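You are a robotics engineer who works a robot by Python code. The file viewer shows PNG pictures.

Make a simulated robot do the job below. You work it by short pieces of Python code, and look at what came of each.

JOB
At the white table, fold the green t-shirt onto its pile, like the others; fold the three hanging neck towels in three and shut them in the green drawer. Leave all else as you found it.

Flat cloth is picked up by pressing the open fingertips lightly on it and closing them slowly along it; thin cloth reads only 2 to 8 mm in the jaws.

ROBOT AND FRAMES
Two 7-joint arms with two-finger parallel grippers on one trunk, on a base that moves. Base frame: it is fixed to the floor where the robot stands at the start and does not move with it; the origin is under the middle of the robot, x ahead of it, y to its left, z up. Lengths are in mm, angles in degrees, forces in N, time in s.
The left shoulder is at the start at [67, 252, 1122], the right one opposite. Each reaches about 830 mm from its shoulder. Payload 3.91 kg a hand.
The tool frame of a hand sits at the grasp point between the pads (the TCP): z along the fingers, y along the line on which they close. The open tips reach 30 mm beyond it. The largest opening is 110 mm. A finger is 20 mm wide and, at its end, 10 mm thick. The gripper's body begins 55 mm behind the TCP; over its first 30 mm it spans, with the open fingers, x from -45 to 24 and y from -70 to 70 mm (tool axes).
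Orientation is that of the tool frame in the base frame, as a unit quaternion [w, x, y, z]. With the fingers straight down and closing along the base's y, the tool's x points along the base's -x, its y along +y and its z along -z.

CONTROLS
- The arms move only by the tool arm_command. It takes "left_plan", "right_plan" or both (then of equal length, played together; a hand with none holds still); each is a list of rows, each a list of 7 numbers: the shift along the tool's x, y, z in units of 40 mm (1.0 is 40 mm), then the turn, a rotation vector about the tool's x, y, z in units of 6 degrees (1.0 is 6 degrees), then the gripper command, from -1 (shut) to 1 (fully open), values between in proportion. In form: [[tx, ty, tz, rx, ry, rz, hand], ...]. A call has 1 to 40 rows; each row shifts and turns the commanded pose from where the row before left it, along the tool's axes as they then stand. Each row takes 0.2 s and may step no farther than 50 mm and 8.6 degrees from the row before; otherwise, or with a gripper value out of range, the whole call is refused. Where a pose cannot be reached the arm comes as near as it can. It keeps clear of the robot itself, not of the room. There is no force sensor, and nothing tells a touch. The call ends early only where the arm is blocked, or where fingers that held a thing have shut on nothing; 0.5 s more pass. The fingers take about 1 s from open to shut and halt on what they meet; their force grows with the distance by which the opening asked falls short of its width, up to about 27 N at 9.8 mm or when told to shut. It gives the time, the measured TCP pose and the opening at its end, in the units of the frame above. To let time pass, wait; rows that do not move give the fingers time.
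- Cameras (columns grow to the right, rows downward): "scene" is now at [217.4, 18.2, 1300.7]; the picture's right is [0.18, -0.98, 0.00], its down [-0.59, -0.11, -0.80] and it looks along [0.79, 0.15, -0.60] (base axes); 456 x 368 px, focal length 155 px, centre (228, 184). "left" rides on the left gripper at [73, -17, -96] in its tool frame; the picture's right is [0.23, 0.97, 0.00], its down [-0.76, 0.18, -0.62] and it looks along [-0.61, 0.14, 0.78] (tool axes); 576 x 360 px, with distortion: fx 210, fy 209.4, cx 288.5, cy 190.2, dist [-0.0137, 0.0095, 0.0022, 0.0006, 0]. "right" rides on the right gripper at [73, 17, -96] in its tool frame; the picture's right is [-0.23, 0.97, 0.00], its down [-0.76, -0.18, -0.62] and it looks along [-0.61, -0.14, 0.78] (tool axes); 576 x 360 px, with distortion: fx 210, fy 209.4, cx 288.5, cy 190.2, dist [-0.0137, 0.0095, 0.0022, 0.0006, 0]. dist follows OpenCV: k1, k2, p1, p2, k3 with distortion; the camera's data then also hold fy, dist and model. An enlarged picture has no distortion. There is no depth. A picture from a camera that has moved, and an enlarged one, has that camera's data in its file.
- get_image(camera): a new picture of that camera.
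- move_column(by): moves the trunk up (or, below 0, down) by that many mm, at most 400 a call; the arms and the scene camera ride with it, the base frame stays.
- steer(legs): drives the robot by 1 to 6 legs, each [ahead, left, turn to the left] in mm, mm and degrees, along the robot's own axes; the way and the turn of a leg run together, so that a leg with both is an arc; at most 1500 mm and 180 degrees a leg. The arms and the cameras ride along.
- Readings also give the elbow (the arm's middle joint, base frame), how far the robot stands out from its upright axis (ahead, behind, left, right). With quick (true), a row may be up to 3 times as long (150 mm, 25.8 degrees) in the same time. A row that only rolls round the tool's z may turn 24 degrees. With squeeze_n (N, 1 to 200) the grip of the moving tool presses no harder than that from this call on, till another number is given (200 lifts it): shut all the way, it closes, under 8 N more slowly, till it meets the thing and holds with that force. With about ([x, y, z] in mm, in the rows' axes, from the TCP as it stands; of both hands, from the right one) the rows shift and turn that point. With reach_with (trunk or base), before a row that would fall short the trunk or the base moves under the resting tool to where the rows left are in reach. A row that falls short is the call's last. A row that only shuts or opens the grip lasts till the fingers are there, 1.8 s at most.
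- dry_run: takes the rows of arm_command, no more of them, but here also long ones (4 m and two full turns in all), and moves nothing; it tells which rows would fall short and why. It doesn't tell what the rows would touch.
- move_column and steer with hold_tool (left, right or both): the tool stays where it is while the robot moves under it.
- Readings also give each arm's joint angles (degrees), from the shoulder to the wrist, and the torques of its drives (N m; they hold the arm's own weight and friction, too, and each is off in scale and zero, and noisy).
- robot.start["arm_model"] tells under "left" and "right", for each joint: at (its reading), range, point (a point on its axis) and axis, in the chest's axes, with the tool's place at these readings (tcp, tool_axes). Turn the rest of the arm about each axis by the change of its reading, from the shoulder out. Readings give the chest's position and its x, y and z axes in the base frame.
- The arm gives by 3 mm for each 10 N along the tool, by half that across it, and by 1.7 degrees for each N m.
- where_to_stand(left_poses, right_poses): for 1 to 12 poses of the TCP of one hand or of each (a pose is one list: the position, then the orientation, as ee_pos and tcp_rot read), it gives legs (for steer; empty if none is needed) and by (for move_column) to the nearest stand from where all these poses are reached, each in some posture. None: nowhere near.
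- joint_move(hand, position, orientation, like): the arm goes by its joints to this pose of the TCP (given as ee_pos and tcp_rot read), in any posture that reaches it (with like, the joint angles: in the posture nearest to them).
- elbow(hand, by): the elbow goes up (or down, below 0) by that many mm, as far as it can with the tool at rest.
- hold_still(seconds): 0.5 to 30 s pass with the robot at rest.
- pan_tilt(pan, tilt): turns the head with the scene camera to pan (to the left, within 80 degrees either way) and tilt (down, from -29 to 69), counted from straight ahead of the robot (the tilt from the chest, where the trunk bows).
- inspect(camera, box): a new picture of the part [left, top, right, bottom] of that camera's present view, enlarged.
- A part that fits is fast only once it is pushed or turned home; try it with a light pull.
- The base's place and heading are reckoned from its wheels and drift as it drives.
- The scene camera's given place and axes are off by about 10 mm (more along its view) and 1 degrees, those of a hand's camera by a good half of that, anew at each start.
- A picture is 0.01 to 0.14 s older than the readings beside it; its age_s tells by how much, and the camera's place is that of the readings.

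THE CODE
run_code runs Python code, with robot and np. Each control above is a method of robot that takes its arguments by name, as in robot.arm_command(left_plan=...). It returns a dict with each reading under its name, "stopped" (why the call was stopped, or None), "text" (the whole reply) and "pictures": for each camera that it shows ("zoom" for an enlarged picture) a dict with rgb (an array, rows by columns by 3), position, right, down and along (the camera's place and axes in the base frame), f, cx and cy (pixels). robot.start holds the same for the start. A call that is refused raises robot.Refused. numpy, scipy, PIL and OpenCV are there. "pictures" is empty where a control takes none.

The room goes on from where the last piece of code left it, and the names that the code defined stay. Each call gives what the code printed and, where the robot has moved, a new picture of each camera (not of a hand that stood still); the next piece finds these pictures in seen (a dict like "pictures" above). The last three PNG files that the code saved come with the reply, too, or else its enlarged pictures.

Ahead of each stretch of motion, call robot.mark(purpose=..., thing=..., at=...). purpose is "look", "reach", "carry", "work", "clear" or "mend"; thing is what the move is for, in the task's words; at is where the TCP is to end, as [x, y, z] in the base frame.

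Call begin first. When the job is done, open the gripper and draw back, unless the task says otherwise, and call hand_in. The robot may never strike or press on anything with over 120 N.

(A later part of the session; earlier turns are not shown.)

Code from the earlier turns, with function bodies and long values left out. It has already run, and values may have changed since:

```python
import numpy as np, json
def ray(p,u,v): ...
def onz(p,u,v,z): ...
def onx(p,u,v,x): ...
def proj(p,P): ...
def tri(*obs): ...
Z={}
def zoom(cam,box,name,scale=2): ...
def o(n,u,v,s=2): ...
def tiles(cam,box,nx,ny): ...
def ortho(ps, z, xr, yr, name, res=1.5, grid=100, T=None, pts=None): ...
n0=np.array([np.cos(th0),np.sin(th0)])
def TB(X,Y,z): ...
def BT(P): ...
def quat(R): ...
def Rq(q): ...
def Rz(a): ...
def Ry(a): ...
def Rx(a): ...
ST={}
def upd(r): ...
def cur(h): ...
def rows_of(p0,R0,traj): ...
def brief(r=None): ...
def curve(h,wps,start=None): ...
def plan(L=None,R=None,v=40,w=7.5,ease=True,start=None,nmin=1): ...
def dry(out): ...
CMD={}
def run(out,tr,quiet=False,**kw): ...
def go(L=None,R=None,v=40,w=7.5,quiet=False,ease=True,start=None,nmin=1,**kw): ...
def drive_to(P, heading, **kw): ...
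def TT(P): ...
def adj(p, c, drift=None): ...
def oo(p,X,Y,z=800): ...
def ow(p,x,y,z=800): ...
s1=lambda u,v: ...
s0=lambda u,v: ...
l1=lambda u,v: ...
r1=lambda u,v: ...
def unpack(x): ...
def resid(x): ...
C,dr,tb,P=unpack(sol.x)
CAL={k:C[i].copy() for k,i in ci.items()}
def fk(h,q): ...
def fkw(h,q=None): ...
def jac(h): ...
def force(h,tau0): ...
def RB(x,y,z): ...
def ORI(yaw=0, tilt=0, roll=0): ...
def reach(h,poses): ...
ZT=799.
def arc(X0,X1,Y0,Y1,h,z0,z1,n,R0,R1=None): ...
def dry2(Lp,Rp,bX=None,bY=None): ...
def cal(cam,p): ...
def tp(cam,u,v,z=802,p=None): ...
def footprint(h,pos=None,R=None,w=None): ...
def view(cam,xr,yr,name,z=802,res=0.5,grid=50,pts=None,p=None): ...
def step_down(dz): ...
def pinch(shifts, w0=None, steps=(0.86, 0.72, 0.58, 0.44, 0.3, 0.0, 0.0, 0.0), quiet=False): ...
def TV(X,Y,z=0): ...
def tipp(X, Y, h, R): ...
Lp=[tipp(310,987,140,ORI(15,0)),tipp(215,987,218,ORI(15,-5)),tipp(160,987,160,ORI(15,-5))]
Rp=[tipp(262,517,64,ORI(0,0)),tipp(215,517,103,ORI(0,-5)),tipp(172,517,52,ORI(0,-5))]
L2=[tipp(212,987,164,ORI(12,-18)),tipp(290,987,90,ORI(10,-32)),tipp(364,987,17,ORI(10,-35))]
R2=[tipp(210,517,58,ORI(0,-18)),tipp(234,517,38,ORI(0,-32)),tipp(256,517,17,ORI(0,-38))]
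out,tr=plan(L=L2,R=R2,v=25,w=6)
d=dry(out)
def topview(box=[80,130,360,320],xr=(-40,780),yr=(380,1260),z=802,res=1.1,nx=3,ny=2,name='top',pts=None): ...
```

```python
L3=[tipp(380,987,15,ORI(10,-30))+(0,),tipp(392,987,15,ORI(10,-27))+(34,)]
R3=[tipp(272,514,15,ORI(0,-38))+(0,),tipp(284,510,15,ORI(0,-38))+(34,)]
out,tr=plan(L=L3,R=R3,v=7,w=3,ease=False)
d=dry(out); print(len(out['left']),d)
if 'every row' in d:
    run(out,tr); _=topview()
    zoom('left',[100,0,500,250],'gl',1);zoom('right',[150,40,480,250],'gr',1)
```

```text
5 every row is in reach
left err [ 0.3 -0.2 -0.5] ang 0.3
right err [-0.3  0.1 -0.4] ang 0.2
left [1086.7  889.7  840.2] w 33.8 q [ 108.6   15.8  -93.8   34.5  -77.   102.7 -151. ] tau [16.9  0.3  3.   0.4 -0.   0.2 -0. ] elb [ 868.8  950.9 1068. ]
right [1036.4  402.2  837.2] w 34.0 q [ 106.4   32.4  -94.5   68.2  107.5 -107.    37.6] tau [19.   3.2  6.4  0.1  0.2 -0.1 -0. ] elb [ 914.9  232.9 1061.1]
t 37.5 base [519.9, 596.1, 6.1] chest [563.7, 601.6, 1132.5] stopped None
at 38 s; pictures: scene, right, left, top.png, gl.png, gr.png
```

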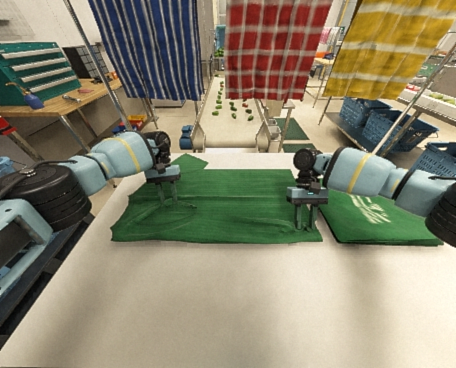

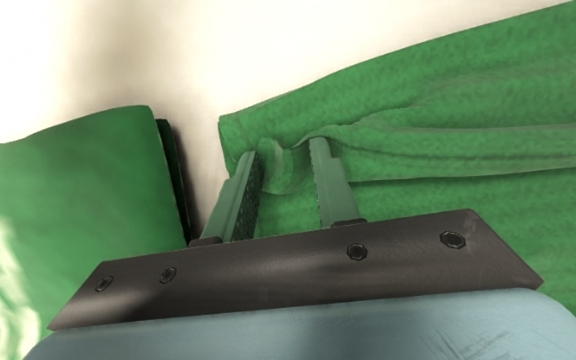

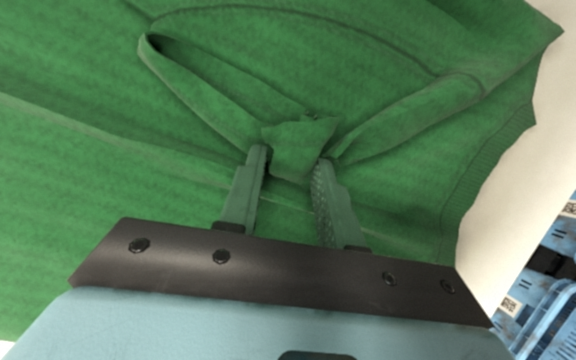

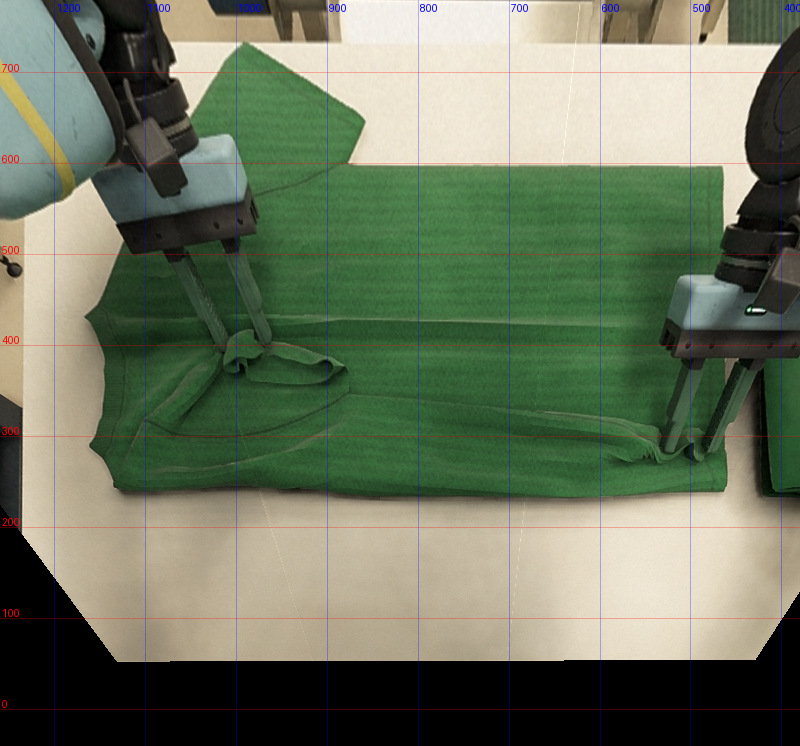

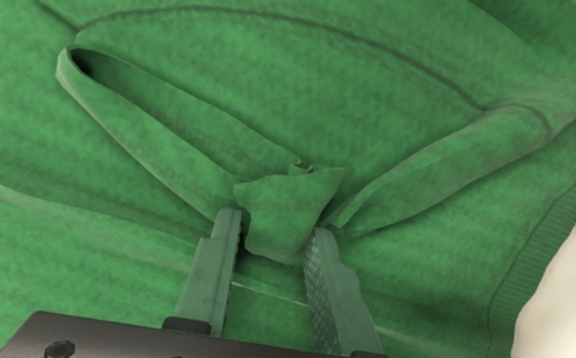

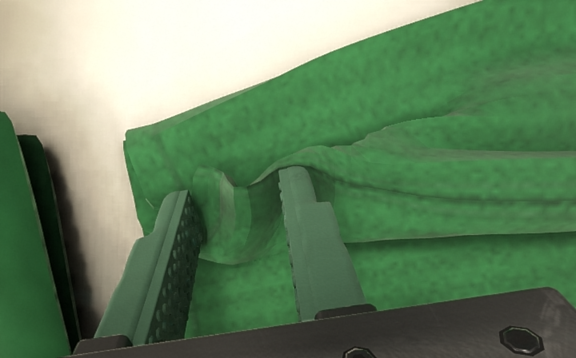

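```python
robot.mark(purpose='mend',thing='green t-shirt: flatten the ridge',at=list(map(float,TB(385,987,840))))
L3=[tipp(370,987,14,ORI(10,-27))+(46,)]
R3=[tipp(261,505,14,ORI(0,-38))+(46,)]
out,tr=plan(L=L3,R=R3,v=7,w=3,ease=False)
run(out,tr,quiet=True)
robot.mark(purpose='clear',thing='green t-shirt',at=list(map(float,TB(400,1010,920))))
go(L=[tipp(385,987,50,ORI(10,-20))+(50,),tipp(420,1010,110,ORI(10,10))+(50,)],R=[tipp(280,505,50,ORI(0,-28))+(50,),tipp(400,480,110,ORI(0,5))+(50,)],v=35)
_=topview()
```

```text
left err [ 0.4  0.5 -0.4] ang 0.2
right err [ 0.8  1.1 -0.8] ang 0.5
left [1094.   911.   938.1] w 49.7 q [ 119.8   39.9  -92.4   85.5  -96.7   83.2 -123.8] tau [14.7 -0.2  5.7  0.2 -0.2 -0.  -0.1] elb [ 806.  1072.9 1130.9]
right [1135.1  383.8  938.1] w 49.7 q [117.9  43.7 -89.2  85.5  86.6 -87.4  41.4] tau [18.4  0.8  7.8 -0.2  0.1  0.2  0. ] elb [ 892.   174.1 1123.1]
t 40.9 base [519.9, 596.1, 6.1] chest [563.9, 601.5, 1132.7] stopped None
at 41 s; pictures: scene, right, left, top.png
```

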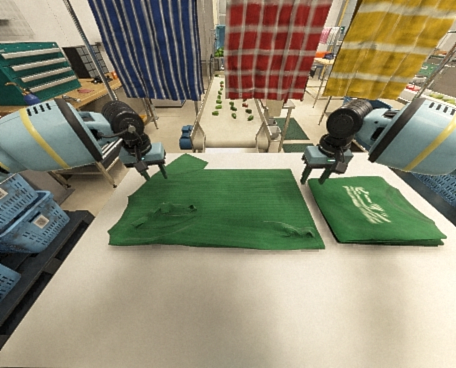

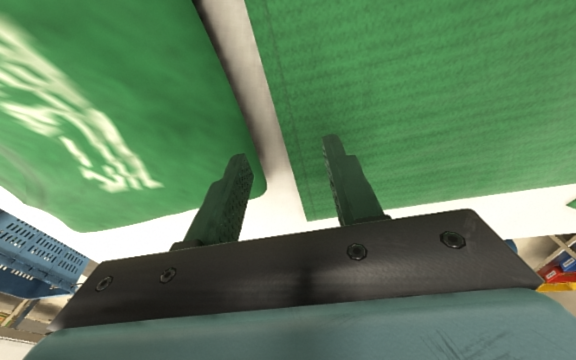

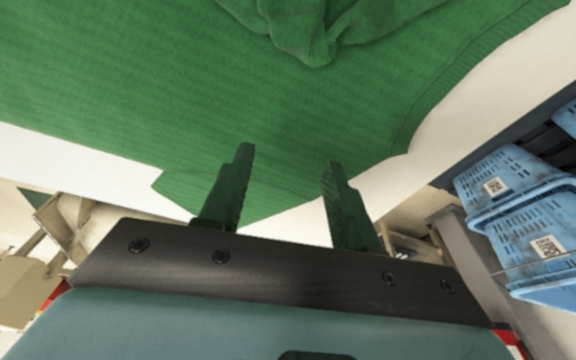

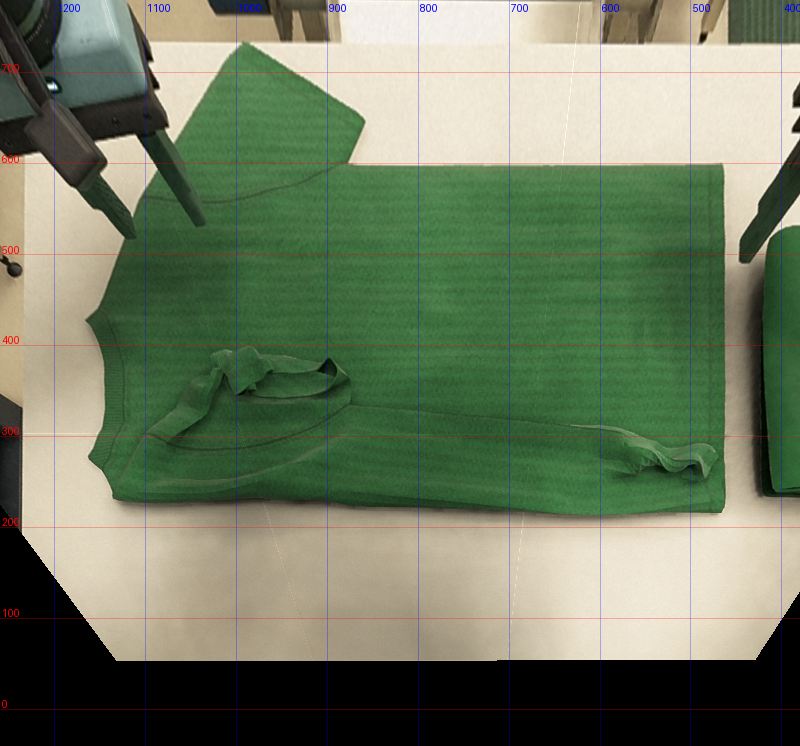

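```python
zoom('scene',[125,185,215,245],'a');zoom('scene',[255,200,335,260],'b');zoom('left',[190,0,450,130],'gl')
```

```text
at 41 s; pictures: a.png, b.png, gl.png
```

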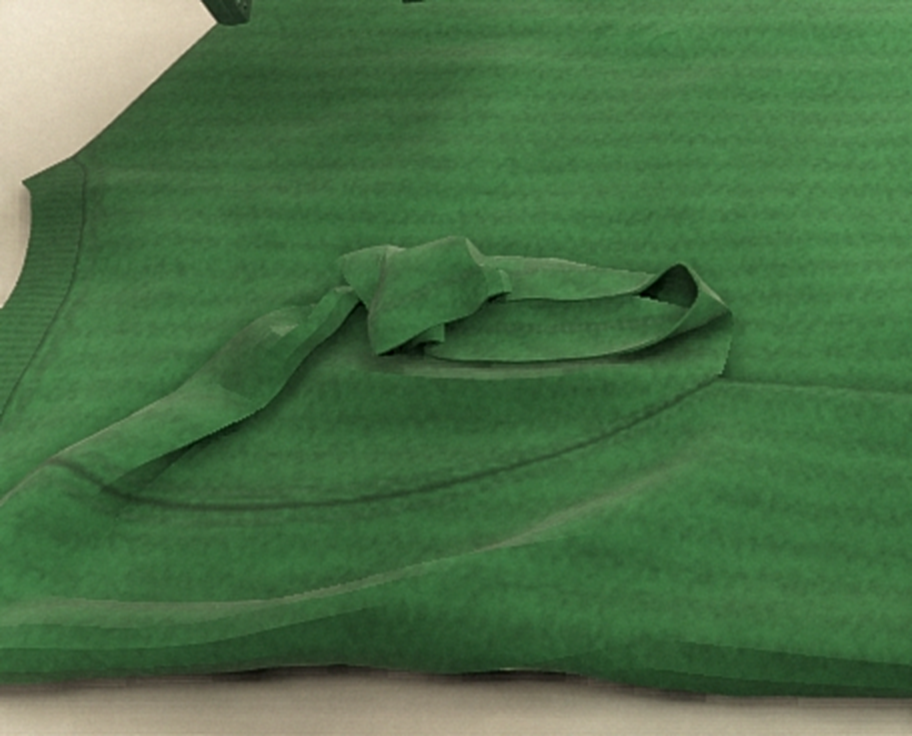

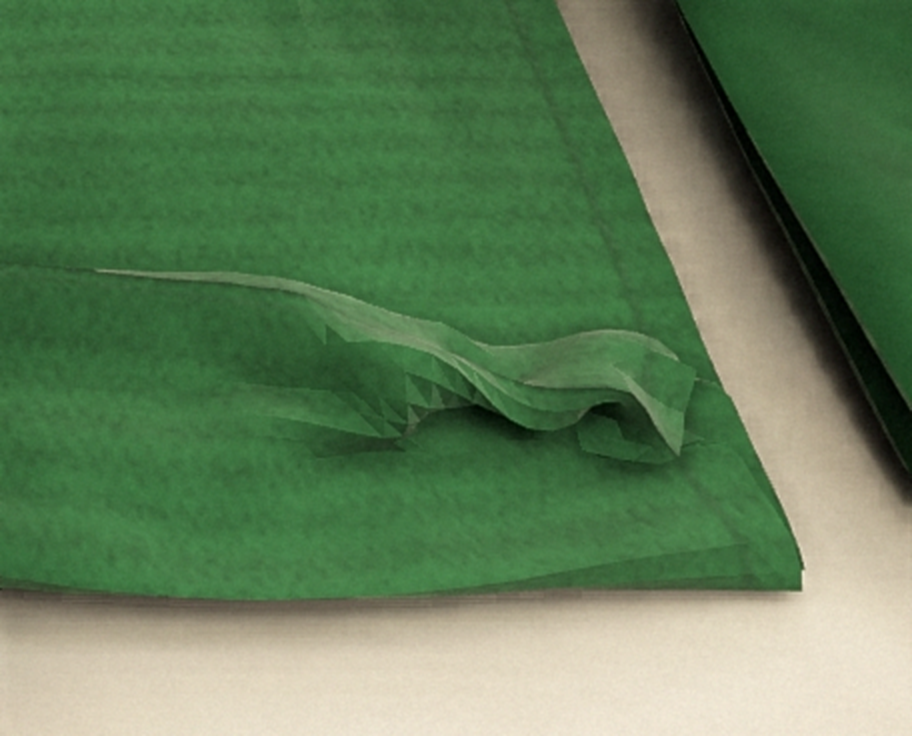

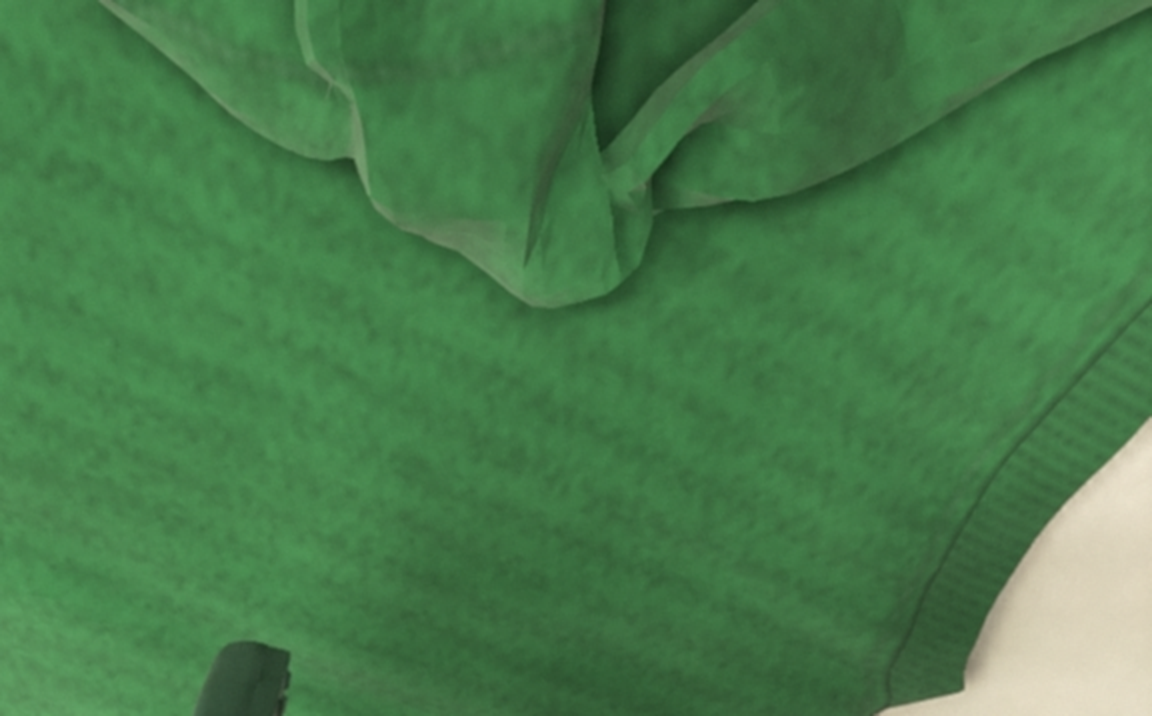

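```python
robot.mark(purpose='work',thing='green t-shirt: smooth the curled sleeve and hem corner',at=list(map(float,TB(460,990,845))))
La=[tipp(320,990,70,ORI(10,8))+(24,),tipp(298,985,16,ORI(10,8))+(20,)]
Ra=[tipp(310,620,70,ORI(0,0))+(10,),tipp(288,650,15,ORI(0,0))+(0,)]
out,tr=plan(L=La,R=Ra,v=35); d=dry(out); print(d)
if 'every row' in d:
    run(out,tr,quiet=True)
    Lb=[tipp(375,988,15,ORI(10,8)),tipp(455,992,15,ORI(10,8)),tipp(490,995,70,ORI(10,15))+(36,)]
    Rb=[tipp(292,565,14.5,ORI(0,0)),tipp(312,485,14.5,ORI(0,0)),tipp(370,480,70,ORI(0,5))+(20,)]
    out,tr=plan(L=Lb,R=Rb,v=20); d=dry(out); print(d)
    if 'every row' in d:
        run(out,tr); _=topview()
        zoom('scene',[125,175,215,245],'a');zoom('scene',[255,195,335,260],'b')
```

```text
every row is in reach
every row is in reach
left err [-0.3  0.3  0.4] ang 0.5
right err [ 0.6  0.1 -0.1] ang 0.2
left [1162.1  902.9  898.4] w 37.0 q [ 116.5   30.   -94.9   68.6 -101.1   74.6 -128.8] tau [16.   0.2  5.   0.1 -0.4 -0.1  0. ] elb [ 839.9 1027.  1112. ]
right [1105.1  379.5  898.8] w 20.2 q [114.8  48.  -91.2  93.8  84.1 -83.2  46.2] tau [16.3  2.1  8.2 -0.5  0.2  0.2  0. ] elb [ 877.1  154.  1108.2]
t 46.3 base [519.9, 596.1, 6.1] chest [563.9, 601.0, 1131.5] stopped None
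at 46 s; pictures: scene, right, left, top.png, a.png, b.png
```

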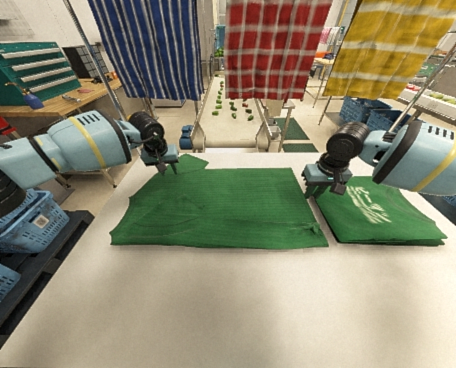

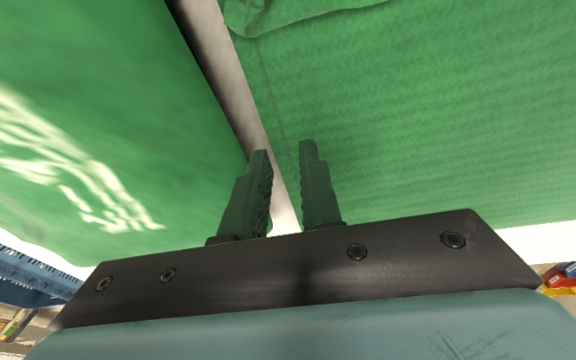

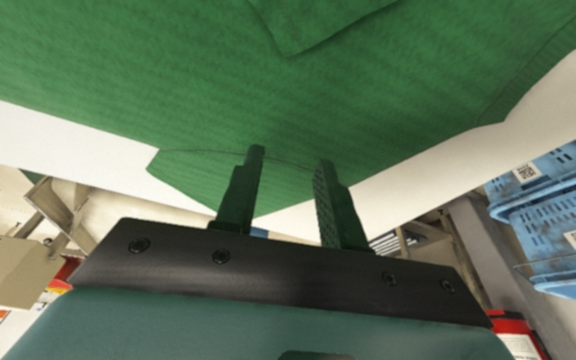

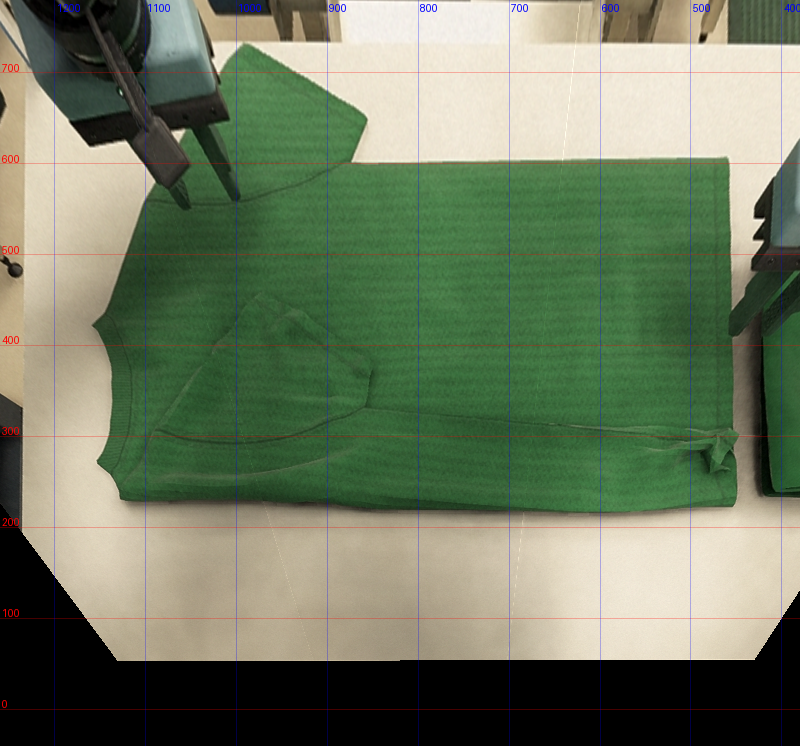

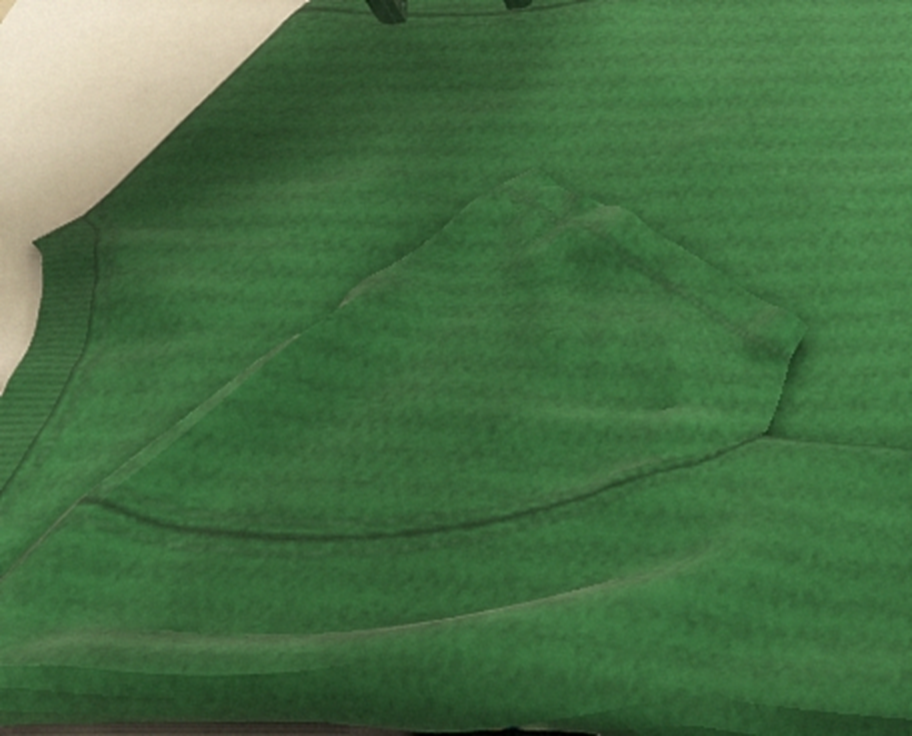

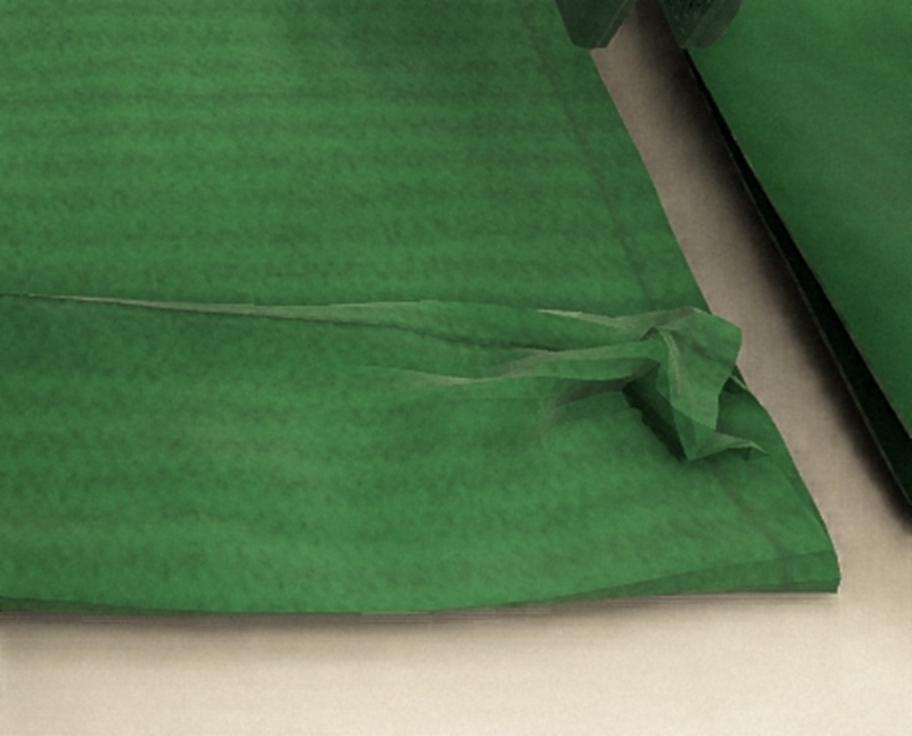

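```python
robot.mark(purpose='mend',thing='green t-shirt: smooth the hem corner',at=list(map(float,TB(350,472,845))))
go(R=[tipp(262,478,66,ORI(0,8))+(14,),tipp(236,478,18,ORI(0,8))+(14,)],v=35,quiet=True)
go(R=[tipp(275,476,15.5,ORI(0,8)),tipp(345,472,15,ORI(0,8)),tipp(400,478,70,ORI(0,10))+(36,)],v=20)
_=topview(); zoom('scene',[255,195,335,260],'b')
```

```text
right err [ 0.9 -1.4  0.3] ang 0.6
left [1161.9  903.2  898.2] w 37.0 q [ 116.4   30.   -94.9   68.6 -101.1   74.4 -128.8] tau [16.2 -0.4  5.3 -0.3 -0.3 -0.1 -0.1] elb [ 839.9 1027.  1112. ]
right [1132.9  379.   898.8] w 36.2 q [114.1  46.7 -90.7  90.3  80.8 -79.5  44.9] tau [16.9  1.2  8.3 -0.9  0.2  0.1 -0.1] elb [ 880.9  160.  1105.8]
t 50.5 base [519.9, 596.1, 6.1] chest [563.9, 601.5, 1132.7] stopped None
at 50 s; pictures: scene, right, top.png, b.png
```

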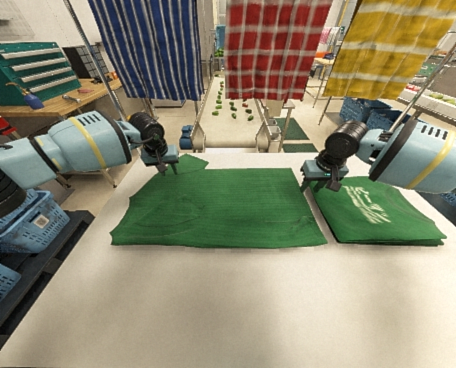

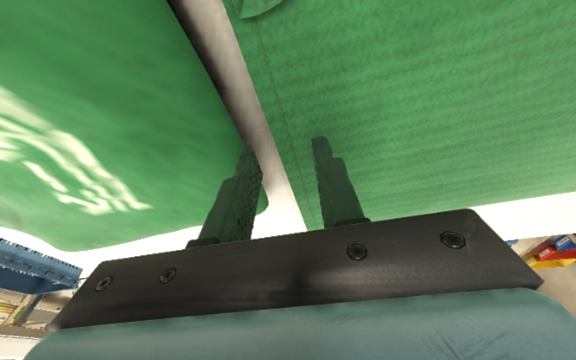

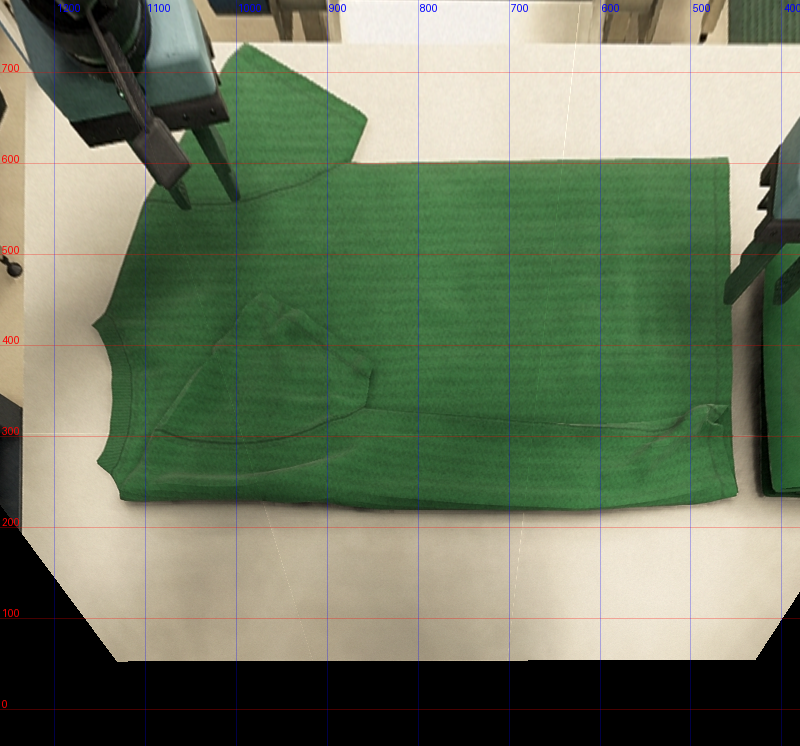

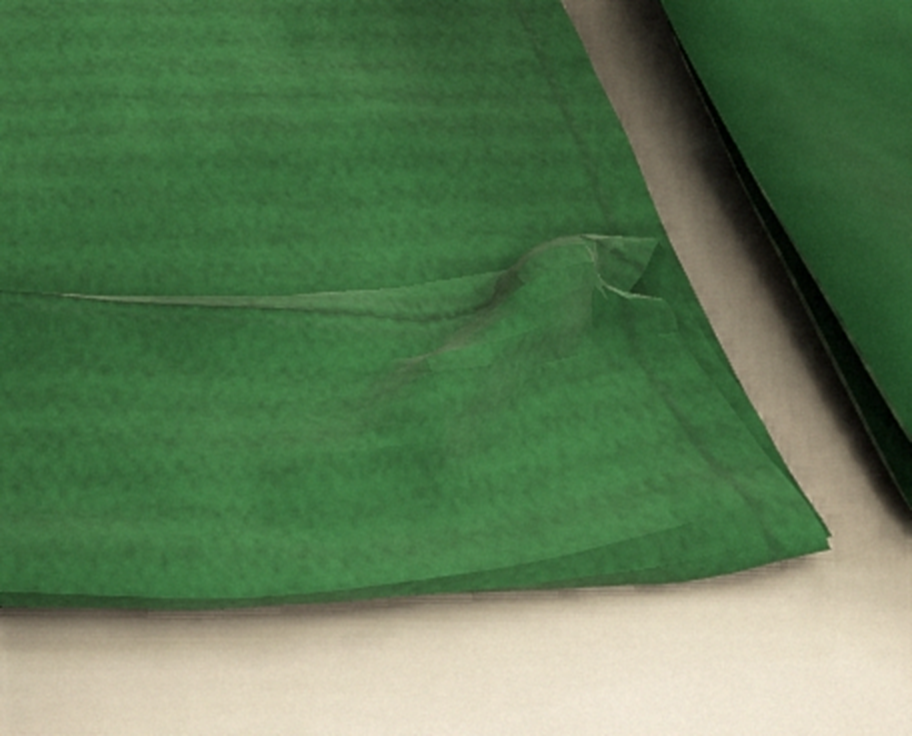

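```python
S3=robot.get_image(camera='scene')['pictures']['scene']
def c0(p): return adj(p,CAL['scene'],dr)
def o0(n,u,v): a=o(n,u,v); return (c0(a[0]),a[1],a[2])
cs=lambda p: cal('scene',p)
print('blue lower right',BT(tri(o0('tw1',650,665),(cs(S3),202,101))[0]))
print('blue lower left',BT(tri(o0('tw1',283,645),(cs(S3),119,96))[0]))
print('red lower left',BT(tri(o0('tw1',777,657),(cs(S3),228,97))[0]))
print('red lower right',BT(tri(o0('tw3',226,436),(cs(S3),303,100))[0]))
print('yel lower left',BT(tri(o0('tw3',297,424),(cs(S3),324,96))[0]))
print('yel lower right',BT(tri(o0('tw3',570,440),(cs(S3),397,101))[0]))
for u,v in((295,72),(613,78),(640,97)):
    a=o0('tw3',u,v); oo_,d=ray(*a); s=(710-BT(oo_)[0])/(d[:2]@n0); print('top',BT(oo_+s*d))
for u,v in((112,150),(565,140),(683,130)):
    a=o0('tw1',u,v); oo_,d=ray(*a); s=(712-BT(oo_)[0])/(d[:2]@n0); print('top',BT(oo_+s*d))
def pose7(w): return list(map(float,w[0]))+list(map(float,quat(w[1])))
for X,tl in((650,35),(716,35),(716,20),(760,35),(800,35)):
    print(X,tl,robot.where_to_stand(left_poses=[pose7(tipp(X,982,10,ORI(0,tl)))],right_poses=[pose7(tipp(604,484,10,ORI(0,20)))])['text'])
Lp=[tipp(716,982,40,ORI(0,35)),tipp(716,982,9,ORI(0,35)),tipp(610,982,100,ORI(0,30)),tipp(495,982,168,ORI(0,25)),tipp(347,982,22,ORI(0,30))]
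Rp=[tipp(604,484,40,ORI(0,20)),tipp(604,484,8,ORI(0,20)),tipp(552,500,36,ORI(0,25)),tipp(498,500,52,ORI(0,30)),tipp(466,500,20,ORI(0,35))]
for bX in(-130,-110,-90,-70): print(bX,dry2(Lp,Rp,bX,758))
```

```text
blue lower right [ 681.9  861.2 1075.5]
blue lower left [ 864.6 1287.6 1052.1]
red lower left [ 679.5  760.3 1085.6]
red lower right [ 678.9  469.2 1077.9]
yel lower left [ 684.6  391.  1089.4]
yel lower right [ 687.2   95.8 1071.7]
top [ 710.   380.5 1381.7]
top [ 710.    85.  1373.4]
top [ 710.    58.5 1359.6]
top [ 712.  1150.6 1373.6]
top [ 712.   841.4 1374.6]
top [ 712.   761.9 1378.4]
650 35 legs: [[150.0, 0.0, 0.0]]
by: 0.0
716 35 legs: [[150.0, 0.0, 0.0]]
by: 0.0
716 20 legs: None
by: None
760 35 legs: None
by: None
800 35 legs: None
by: None
-130 left hand would fall short: row 1, 2 (row 1: the arm is stretched; short by 34.0 mm and 5.0 degrees; another posture of the arm reaches the last pose; with reach_with the robot looks for a place from which the rows are in reach)
-110 left hand would fall short: row 1, 2 (row 1: the arm is stretched; short by 6.0 mm and 1.0 degrees; another posture of the arm reaches the last pose; with reach_with the robot looks for a place from which the rows are in reach)
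-90 every row is in reach
-70 every row is in reach
at 50 s; pictures: scene
```

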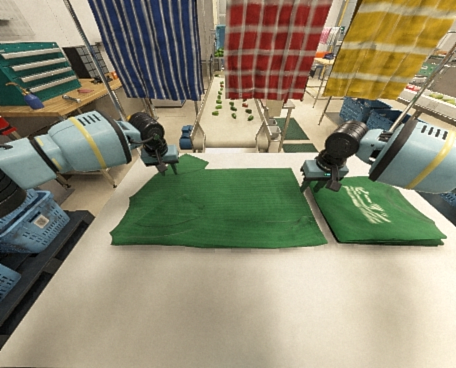

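```python
robot.mark(purpose='reach',thing='green t-shirt (far sleeve and hem corner)',at=list(map(float,tipp(716,982,9,ORI(0,35))[0])))
t0=ST['t']; drive_to(TB(-80,758,0),6.1); print(ST['t']-t0,BT(ST['robot x, y, heading'][:2]))
out,tr=plan(L=[tipp(690,984,58,ORI(0,30))+(44,),tipp(714,982,28,ORI(0,33))+(42,)],R=[tipp(585,484,55,ORI(0,18))+(42,),tipp(602,485,26,ORI(0,20))+(42,)],v=30)
d=dry(out); print(d)
def contact(h):
    p,R=cur(h); w=ST[h+'_gripper_width']
    return [BT(p+R@np.array([a,s*(w/2+b),30])) for s in(-1,1) for a in(-10,10) for b in(0,10)]
if 'every row' in d:
    run(out,tr)
    _=view('left',(580,780),(830,1130),'vl',pts=footprint('left'))
    _=view('right',(480,680),(360,660),'vr',pts=footprint('right'))
```

```text
leg [109.9  -1.1] 0.0 -> [624.6, 607.6, 6.4] None
1.5 [-84.6 759.5]
every row is in reach
left err [-0.2  0.1  0.7] ang 0.2
right err [-0.2 -0.3  0.5] ang 0.2
left [1377.5  914.7  852.9] w 40.8 q [ 108.8   16.5  -93.7   39.9 -107.5   49.9 -148.9] tau [17.3 -0.5  3.8 -0.1 -0.3 -0.4 -0.1] elb [ 977.9  965.9 1070. ]
right [1326.7  408.7  853.7] w 42.1 q [109.2  36.8 -91.5  72.2  72.6 -65.7  39.5] tau [20.5  2.1  8.2 -0.2  0.   0.2  0. ] elb [1016.8  220.9 1080.1]
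t 54.1 base [625.0, 607.6, 6.4] chest [673.9, 613.3, 1133.2] stopped None
at 54 s; pictures: scene, right, left, vl.png, vr.png
```

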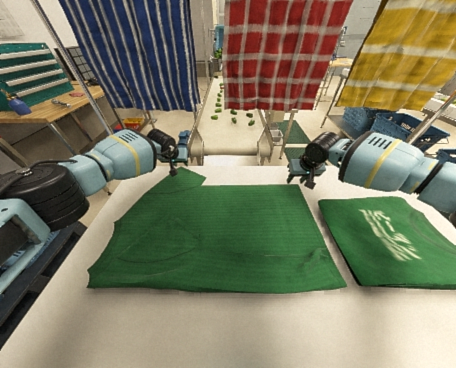

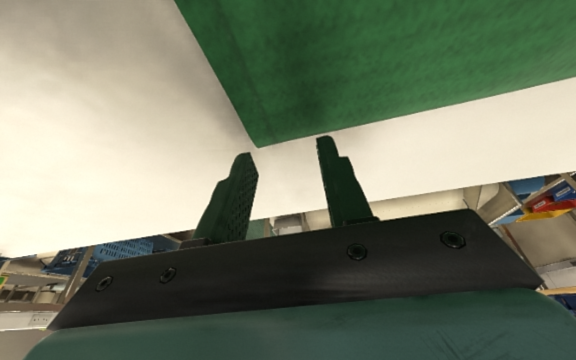

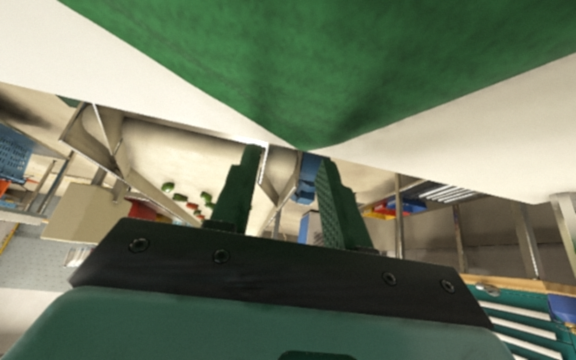

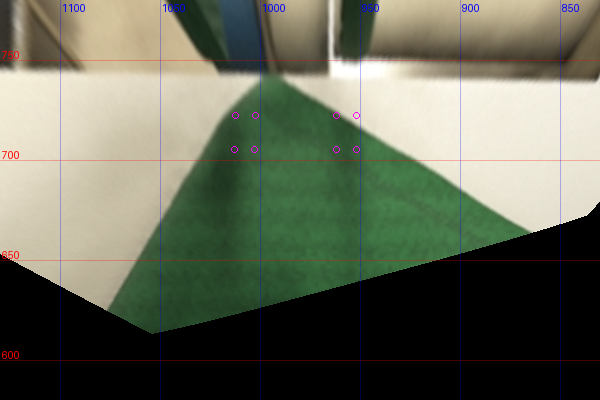

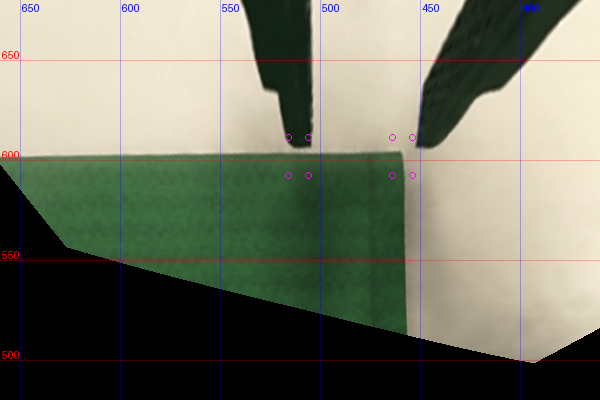

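```python
def taus(): return {h:np.array(ST[h+'_joint torques']) for h in('left','right')}
def tiph(h):
    p,R=cur(h); return BT(p+R@np.array([0,0,30.]))-[0,0,ZT]
tau0=taus()
go(L=[tipp(721,987,6,ORI(0,33))],R=[tipp(600,488,4.5,ORI(0,20))],v=7,quiet=True)
for h in('left','right'): print(h,tiph(h),force(h,tau0[h]))
```

```text
left [721.3 986.   10.9] [ 0.1 -0.4  5.3]
right [599.9 488.    8.8] [ 0.3 -0.6  8.4]
at 56 s; pictures: scene, right, left
```

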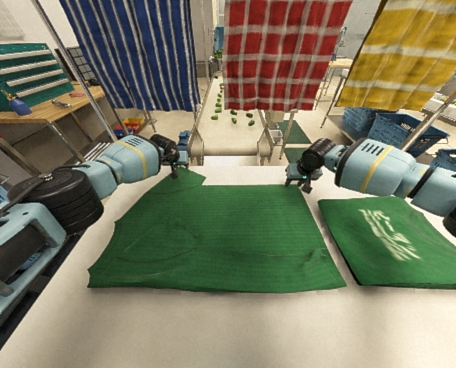

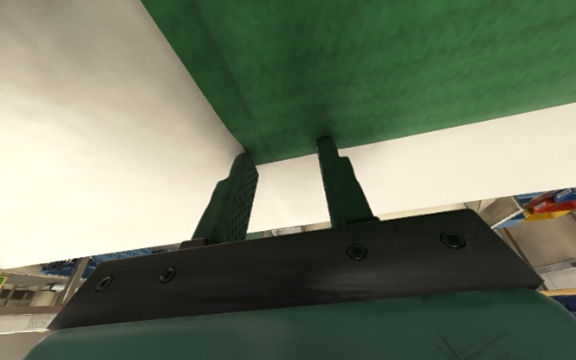

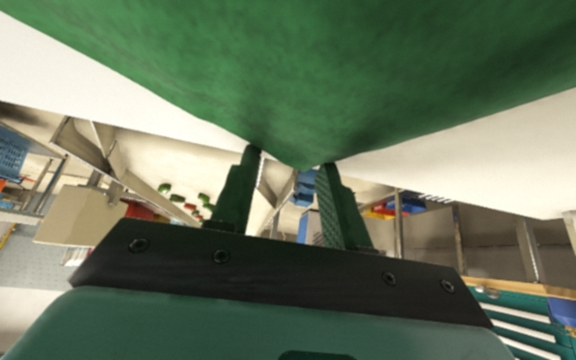

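```python
robot.mark(purpose='work',thing='green t-shirt: fold the far side in',at=list(map(float,tipp(350,982,22,ORI(0,30))[0])))
pinch({'left':TV(0,0,0),'right':TV(0,17,0)},steps=(0.84,0.68,0.52,0.36,0.,0.,0.))
zoom('left',[170,80,410,230],'gl',1);zoom('right',[170,80,410,230],'gr',1)
```

```text
left [1384.5  919.9  834.8] w 2.4 q [ 106.6   12.7  -92.6   31.1 -105.8   47.  -154. ] tau [13.4 -0.3  2.3  0.4  0.   0.2 -0.1] elb [ 982.  944. 1058.]
right [1322.4  428.4  835.8] w 5.9 q [107.2  34.6 -91.4  72.1  70.  -64.6  42.3] tau [16.3  2.1  6.4  0.2  0.6  0.2 -0. ] elb [1019.8  232.1 1069. ]
t 57.0 base [625.0, 607.6, 6.4] chest [672.5, 613.0, 1133.2] stopped None
at 57 s; pictures: scene, right, left, gl.png, gr.png
```

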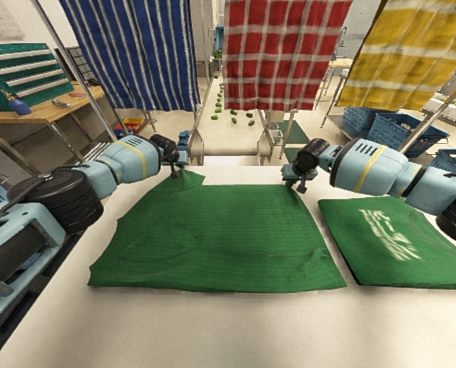

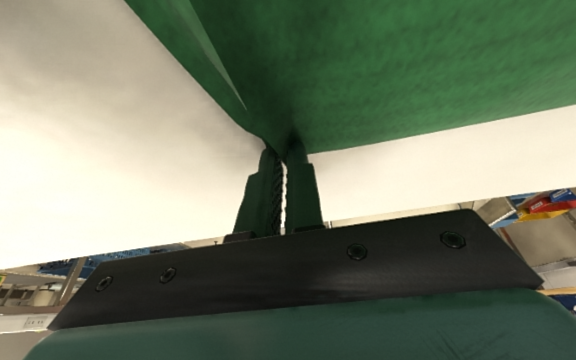

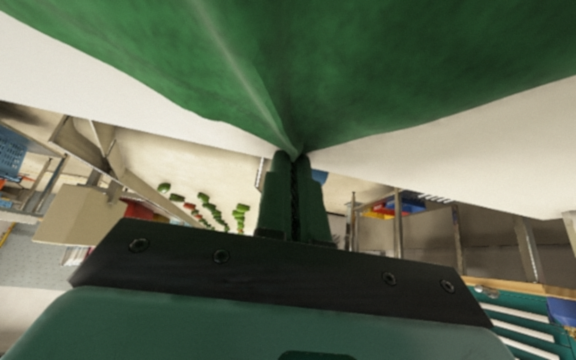

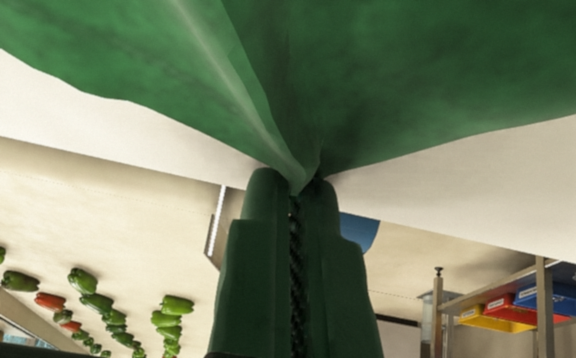

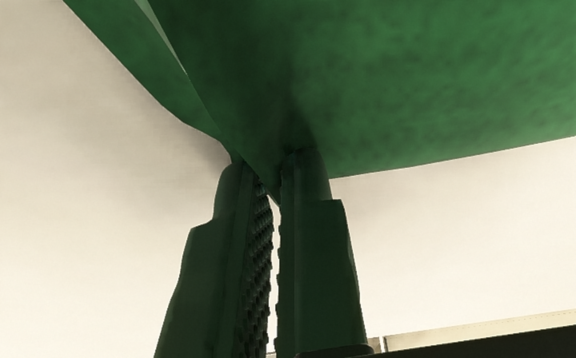

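```python
def cmdstart(hs=('left','right'),shift={}):
    # commanded pose is still pressed below the measured one
    return {h:(np.r_[cur(h)[0][:2],CMD[h][0][2]],cur(h)[1]) for h in hs}
Lp=[tipp(700,986,35,ORI(0,33)),tipp(610,984,112,ORI(0,32)),tipp(515,982,178,ORI(0,32))]
Rp=[tipp(592,504,17,ORI(0,22)),tipp(556,503,42,ORI(0,28)),tipp(512,503,62,ORI(0,33))]
out,tr=plan(L=Lp,R=Rp,v=26,start=cmdstart())
d=dry(out); print(len(out['left']),d)
if 'every row' in d:
    run(out,tr); _=topview(box=[60,140,380,330])
```

```text
12 every row is in reach
left err [-0.3  1.7  1.1] ang 0.4
right err [ 1.4 -0.4  0.8] ang 0.6
left [1180.   894.5 1003.5] w 2.4 q [ 126.8   48.3  -94.   109.6 -112.    75.4 -115. ] tau [11.8 -0.9  6.2 -1.1 -0.6 -0.2 -0.1] elb [ 879.  1119.  1158.9]
right [1230.9  416.   887. ] w 5.7 q [108.9  52.6 -91.8 109.4  52.6 -67.   65. ] tau [16.1  1.8  8.3 -0.2 -0.1  0.4 -0.1] elb [ 966.9  144.1 1087. ]
t 59.8 base [625.0, 607.6, 6.4] chest [673.9, 613.0, 1132.8] stopped None
at 60 s; pictures: scene, right, left, top.png
```

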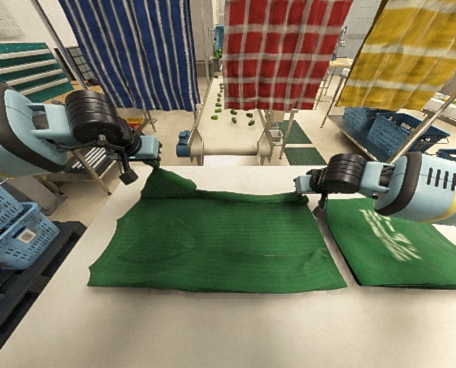

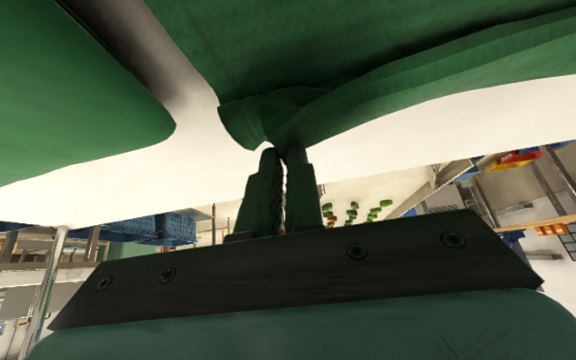

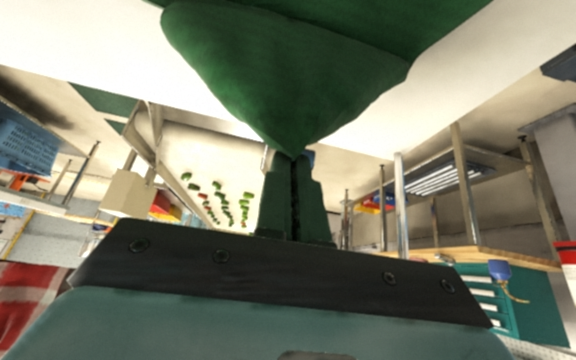

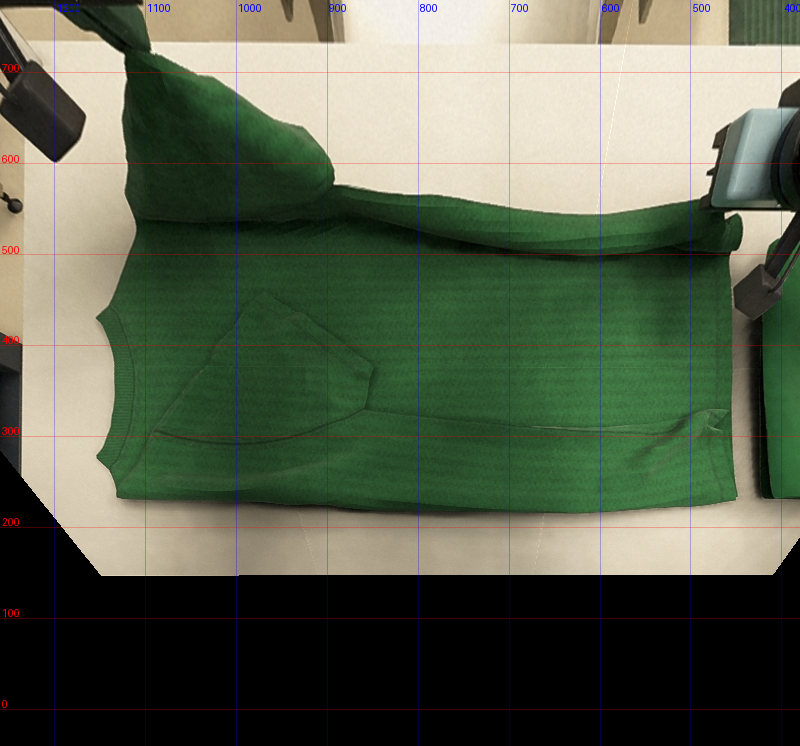

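```python
Lp=[tipp(490,981,170,ORI(0,34)),tipp(415,980,96,ORI(0,36)),tipp(345,979,27,ORI(0,36))]
Rp=[tipp(505,503,58,ORI(0,35)),tipp(488,502,41,ORI(0,37)),tipp(470,500,23,ORI(0,38))]
out,tr=plan(L=Lp,R=Rp,v=26)
d=dry(out); print(len(out['left']),d)
if 'every row' in d:
    run(out,tr); _=topview(box=[60,140,380,330])
```

```text
10 every row is in reach
left err [0.3 1.1 0.1] ang 0.4
right err [-0.7 -0.1  0.2] ang 0.3
left [1010.3  872.1  850.4] w 2.4 q [ 107.2   57.9 -107.4  142.6 -151.5   80.   -85.3] tau [ 9.1  0.5  4.7  2.8 -0.6 -0.1 -0.1] elb [ 829.9 1151.8 1076. ]
right [1185.2  408.4  845.8] w 5.7 q [102.6  57.5 -95.4 119.8  35.5 -65.2  76.4] tau [12.2  4.3  7.7  0.9 -0.3  0.1 -0.1] elb [ 941.9  123.  1066. ]
t 63.3 base [625.0, 607.6, 6.4] chest [674.2, 613.3, 1131.7] stopped None
at 64 s; pictures: scene, right, left, top.png
```

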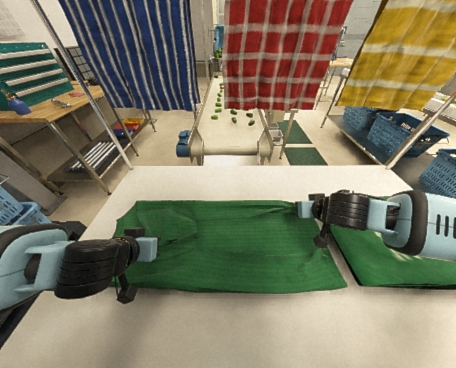

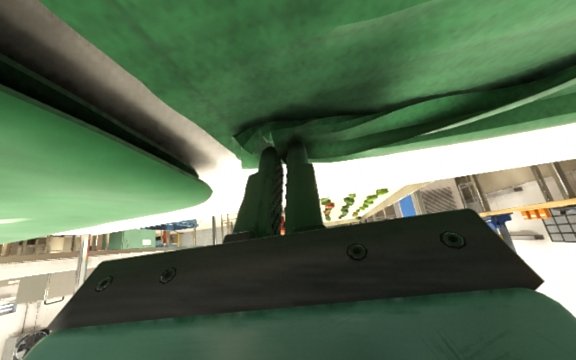

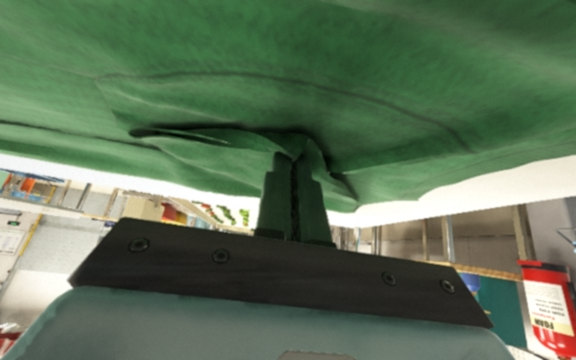

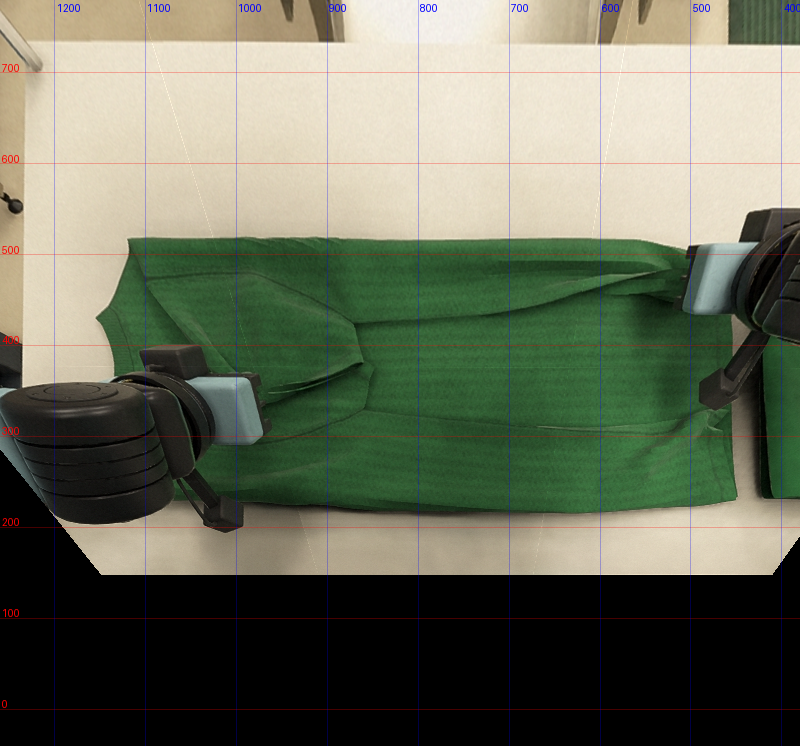

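```python
Lp=[tipp(308,979,26,ORI(0,20))]
Rp=[tipp(448,497,22,ORI(0,36))]
out,tr=plan(L=Lp,R=Rp,v=12,w=5)
d=dry(out); print(len(out['left']),d)
if 'every row' in d:
    run(out,tr); _=topview(box=[60,140,380,330],z=807)
```

```text
5 every row is in reach
left err [-0.1 -1.1  0.8] ang 0.2
right err [-0.2  0.3 -1.1] ang 0.4
left [980.4 866.7 854. ] w 2.4 q [ 111.8   57.4 -105.   141.6 -128.2   79.8  -90.1] tau [ 8.4 -0.1  4.3  2.1 -0.5  0.  -0.1] elb [ 836.  1151.1 1093.9]
right [1165.   403.5  844.2] w 5.7 q [102.   59.6 -95.3 123.   37.  -66.1  76.5] tau [12.5  3.5  7.   1.2 -0.1  0.3 -0.1] elb [ 933.   114.1 1067. ]
t 67.8 base [625.0, 607.6, 6.4] chest [674.0, 612.9, 1132.9] stopped None
at 68 s; pictures: scene, right, left, top.png
```

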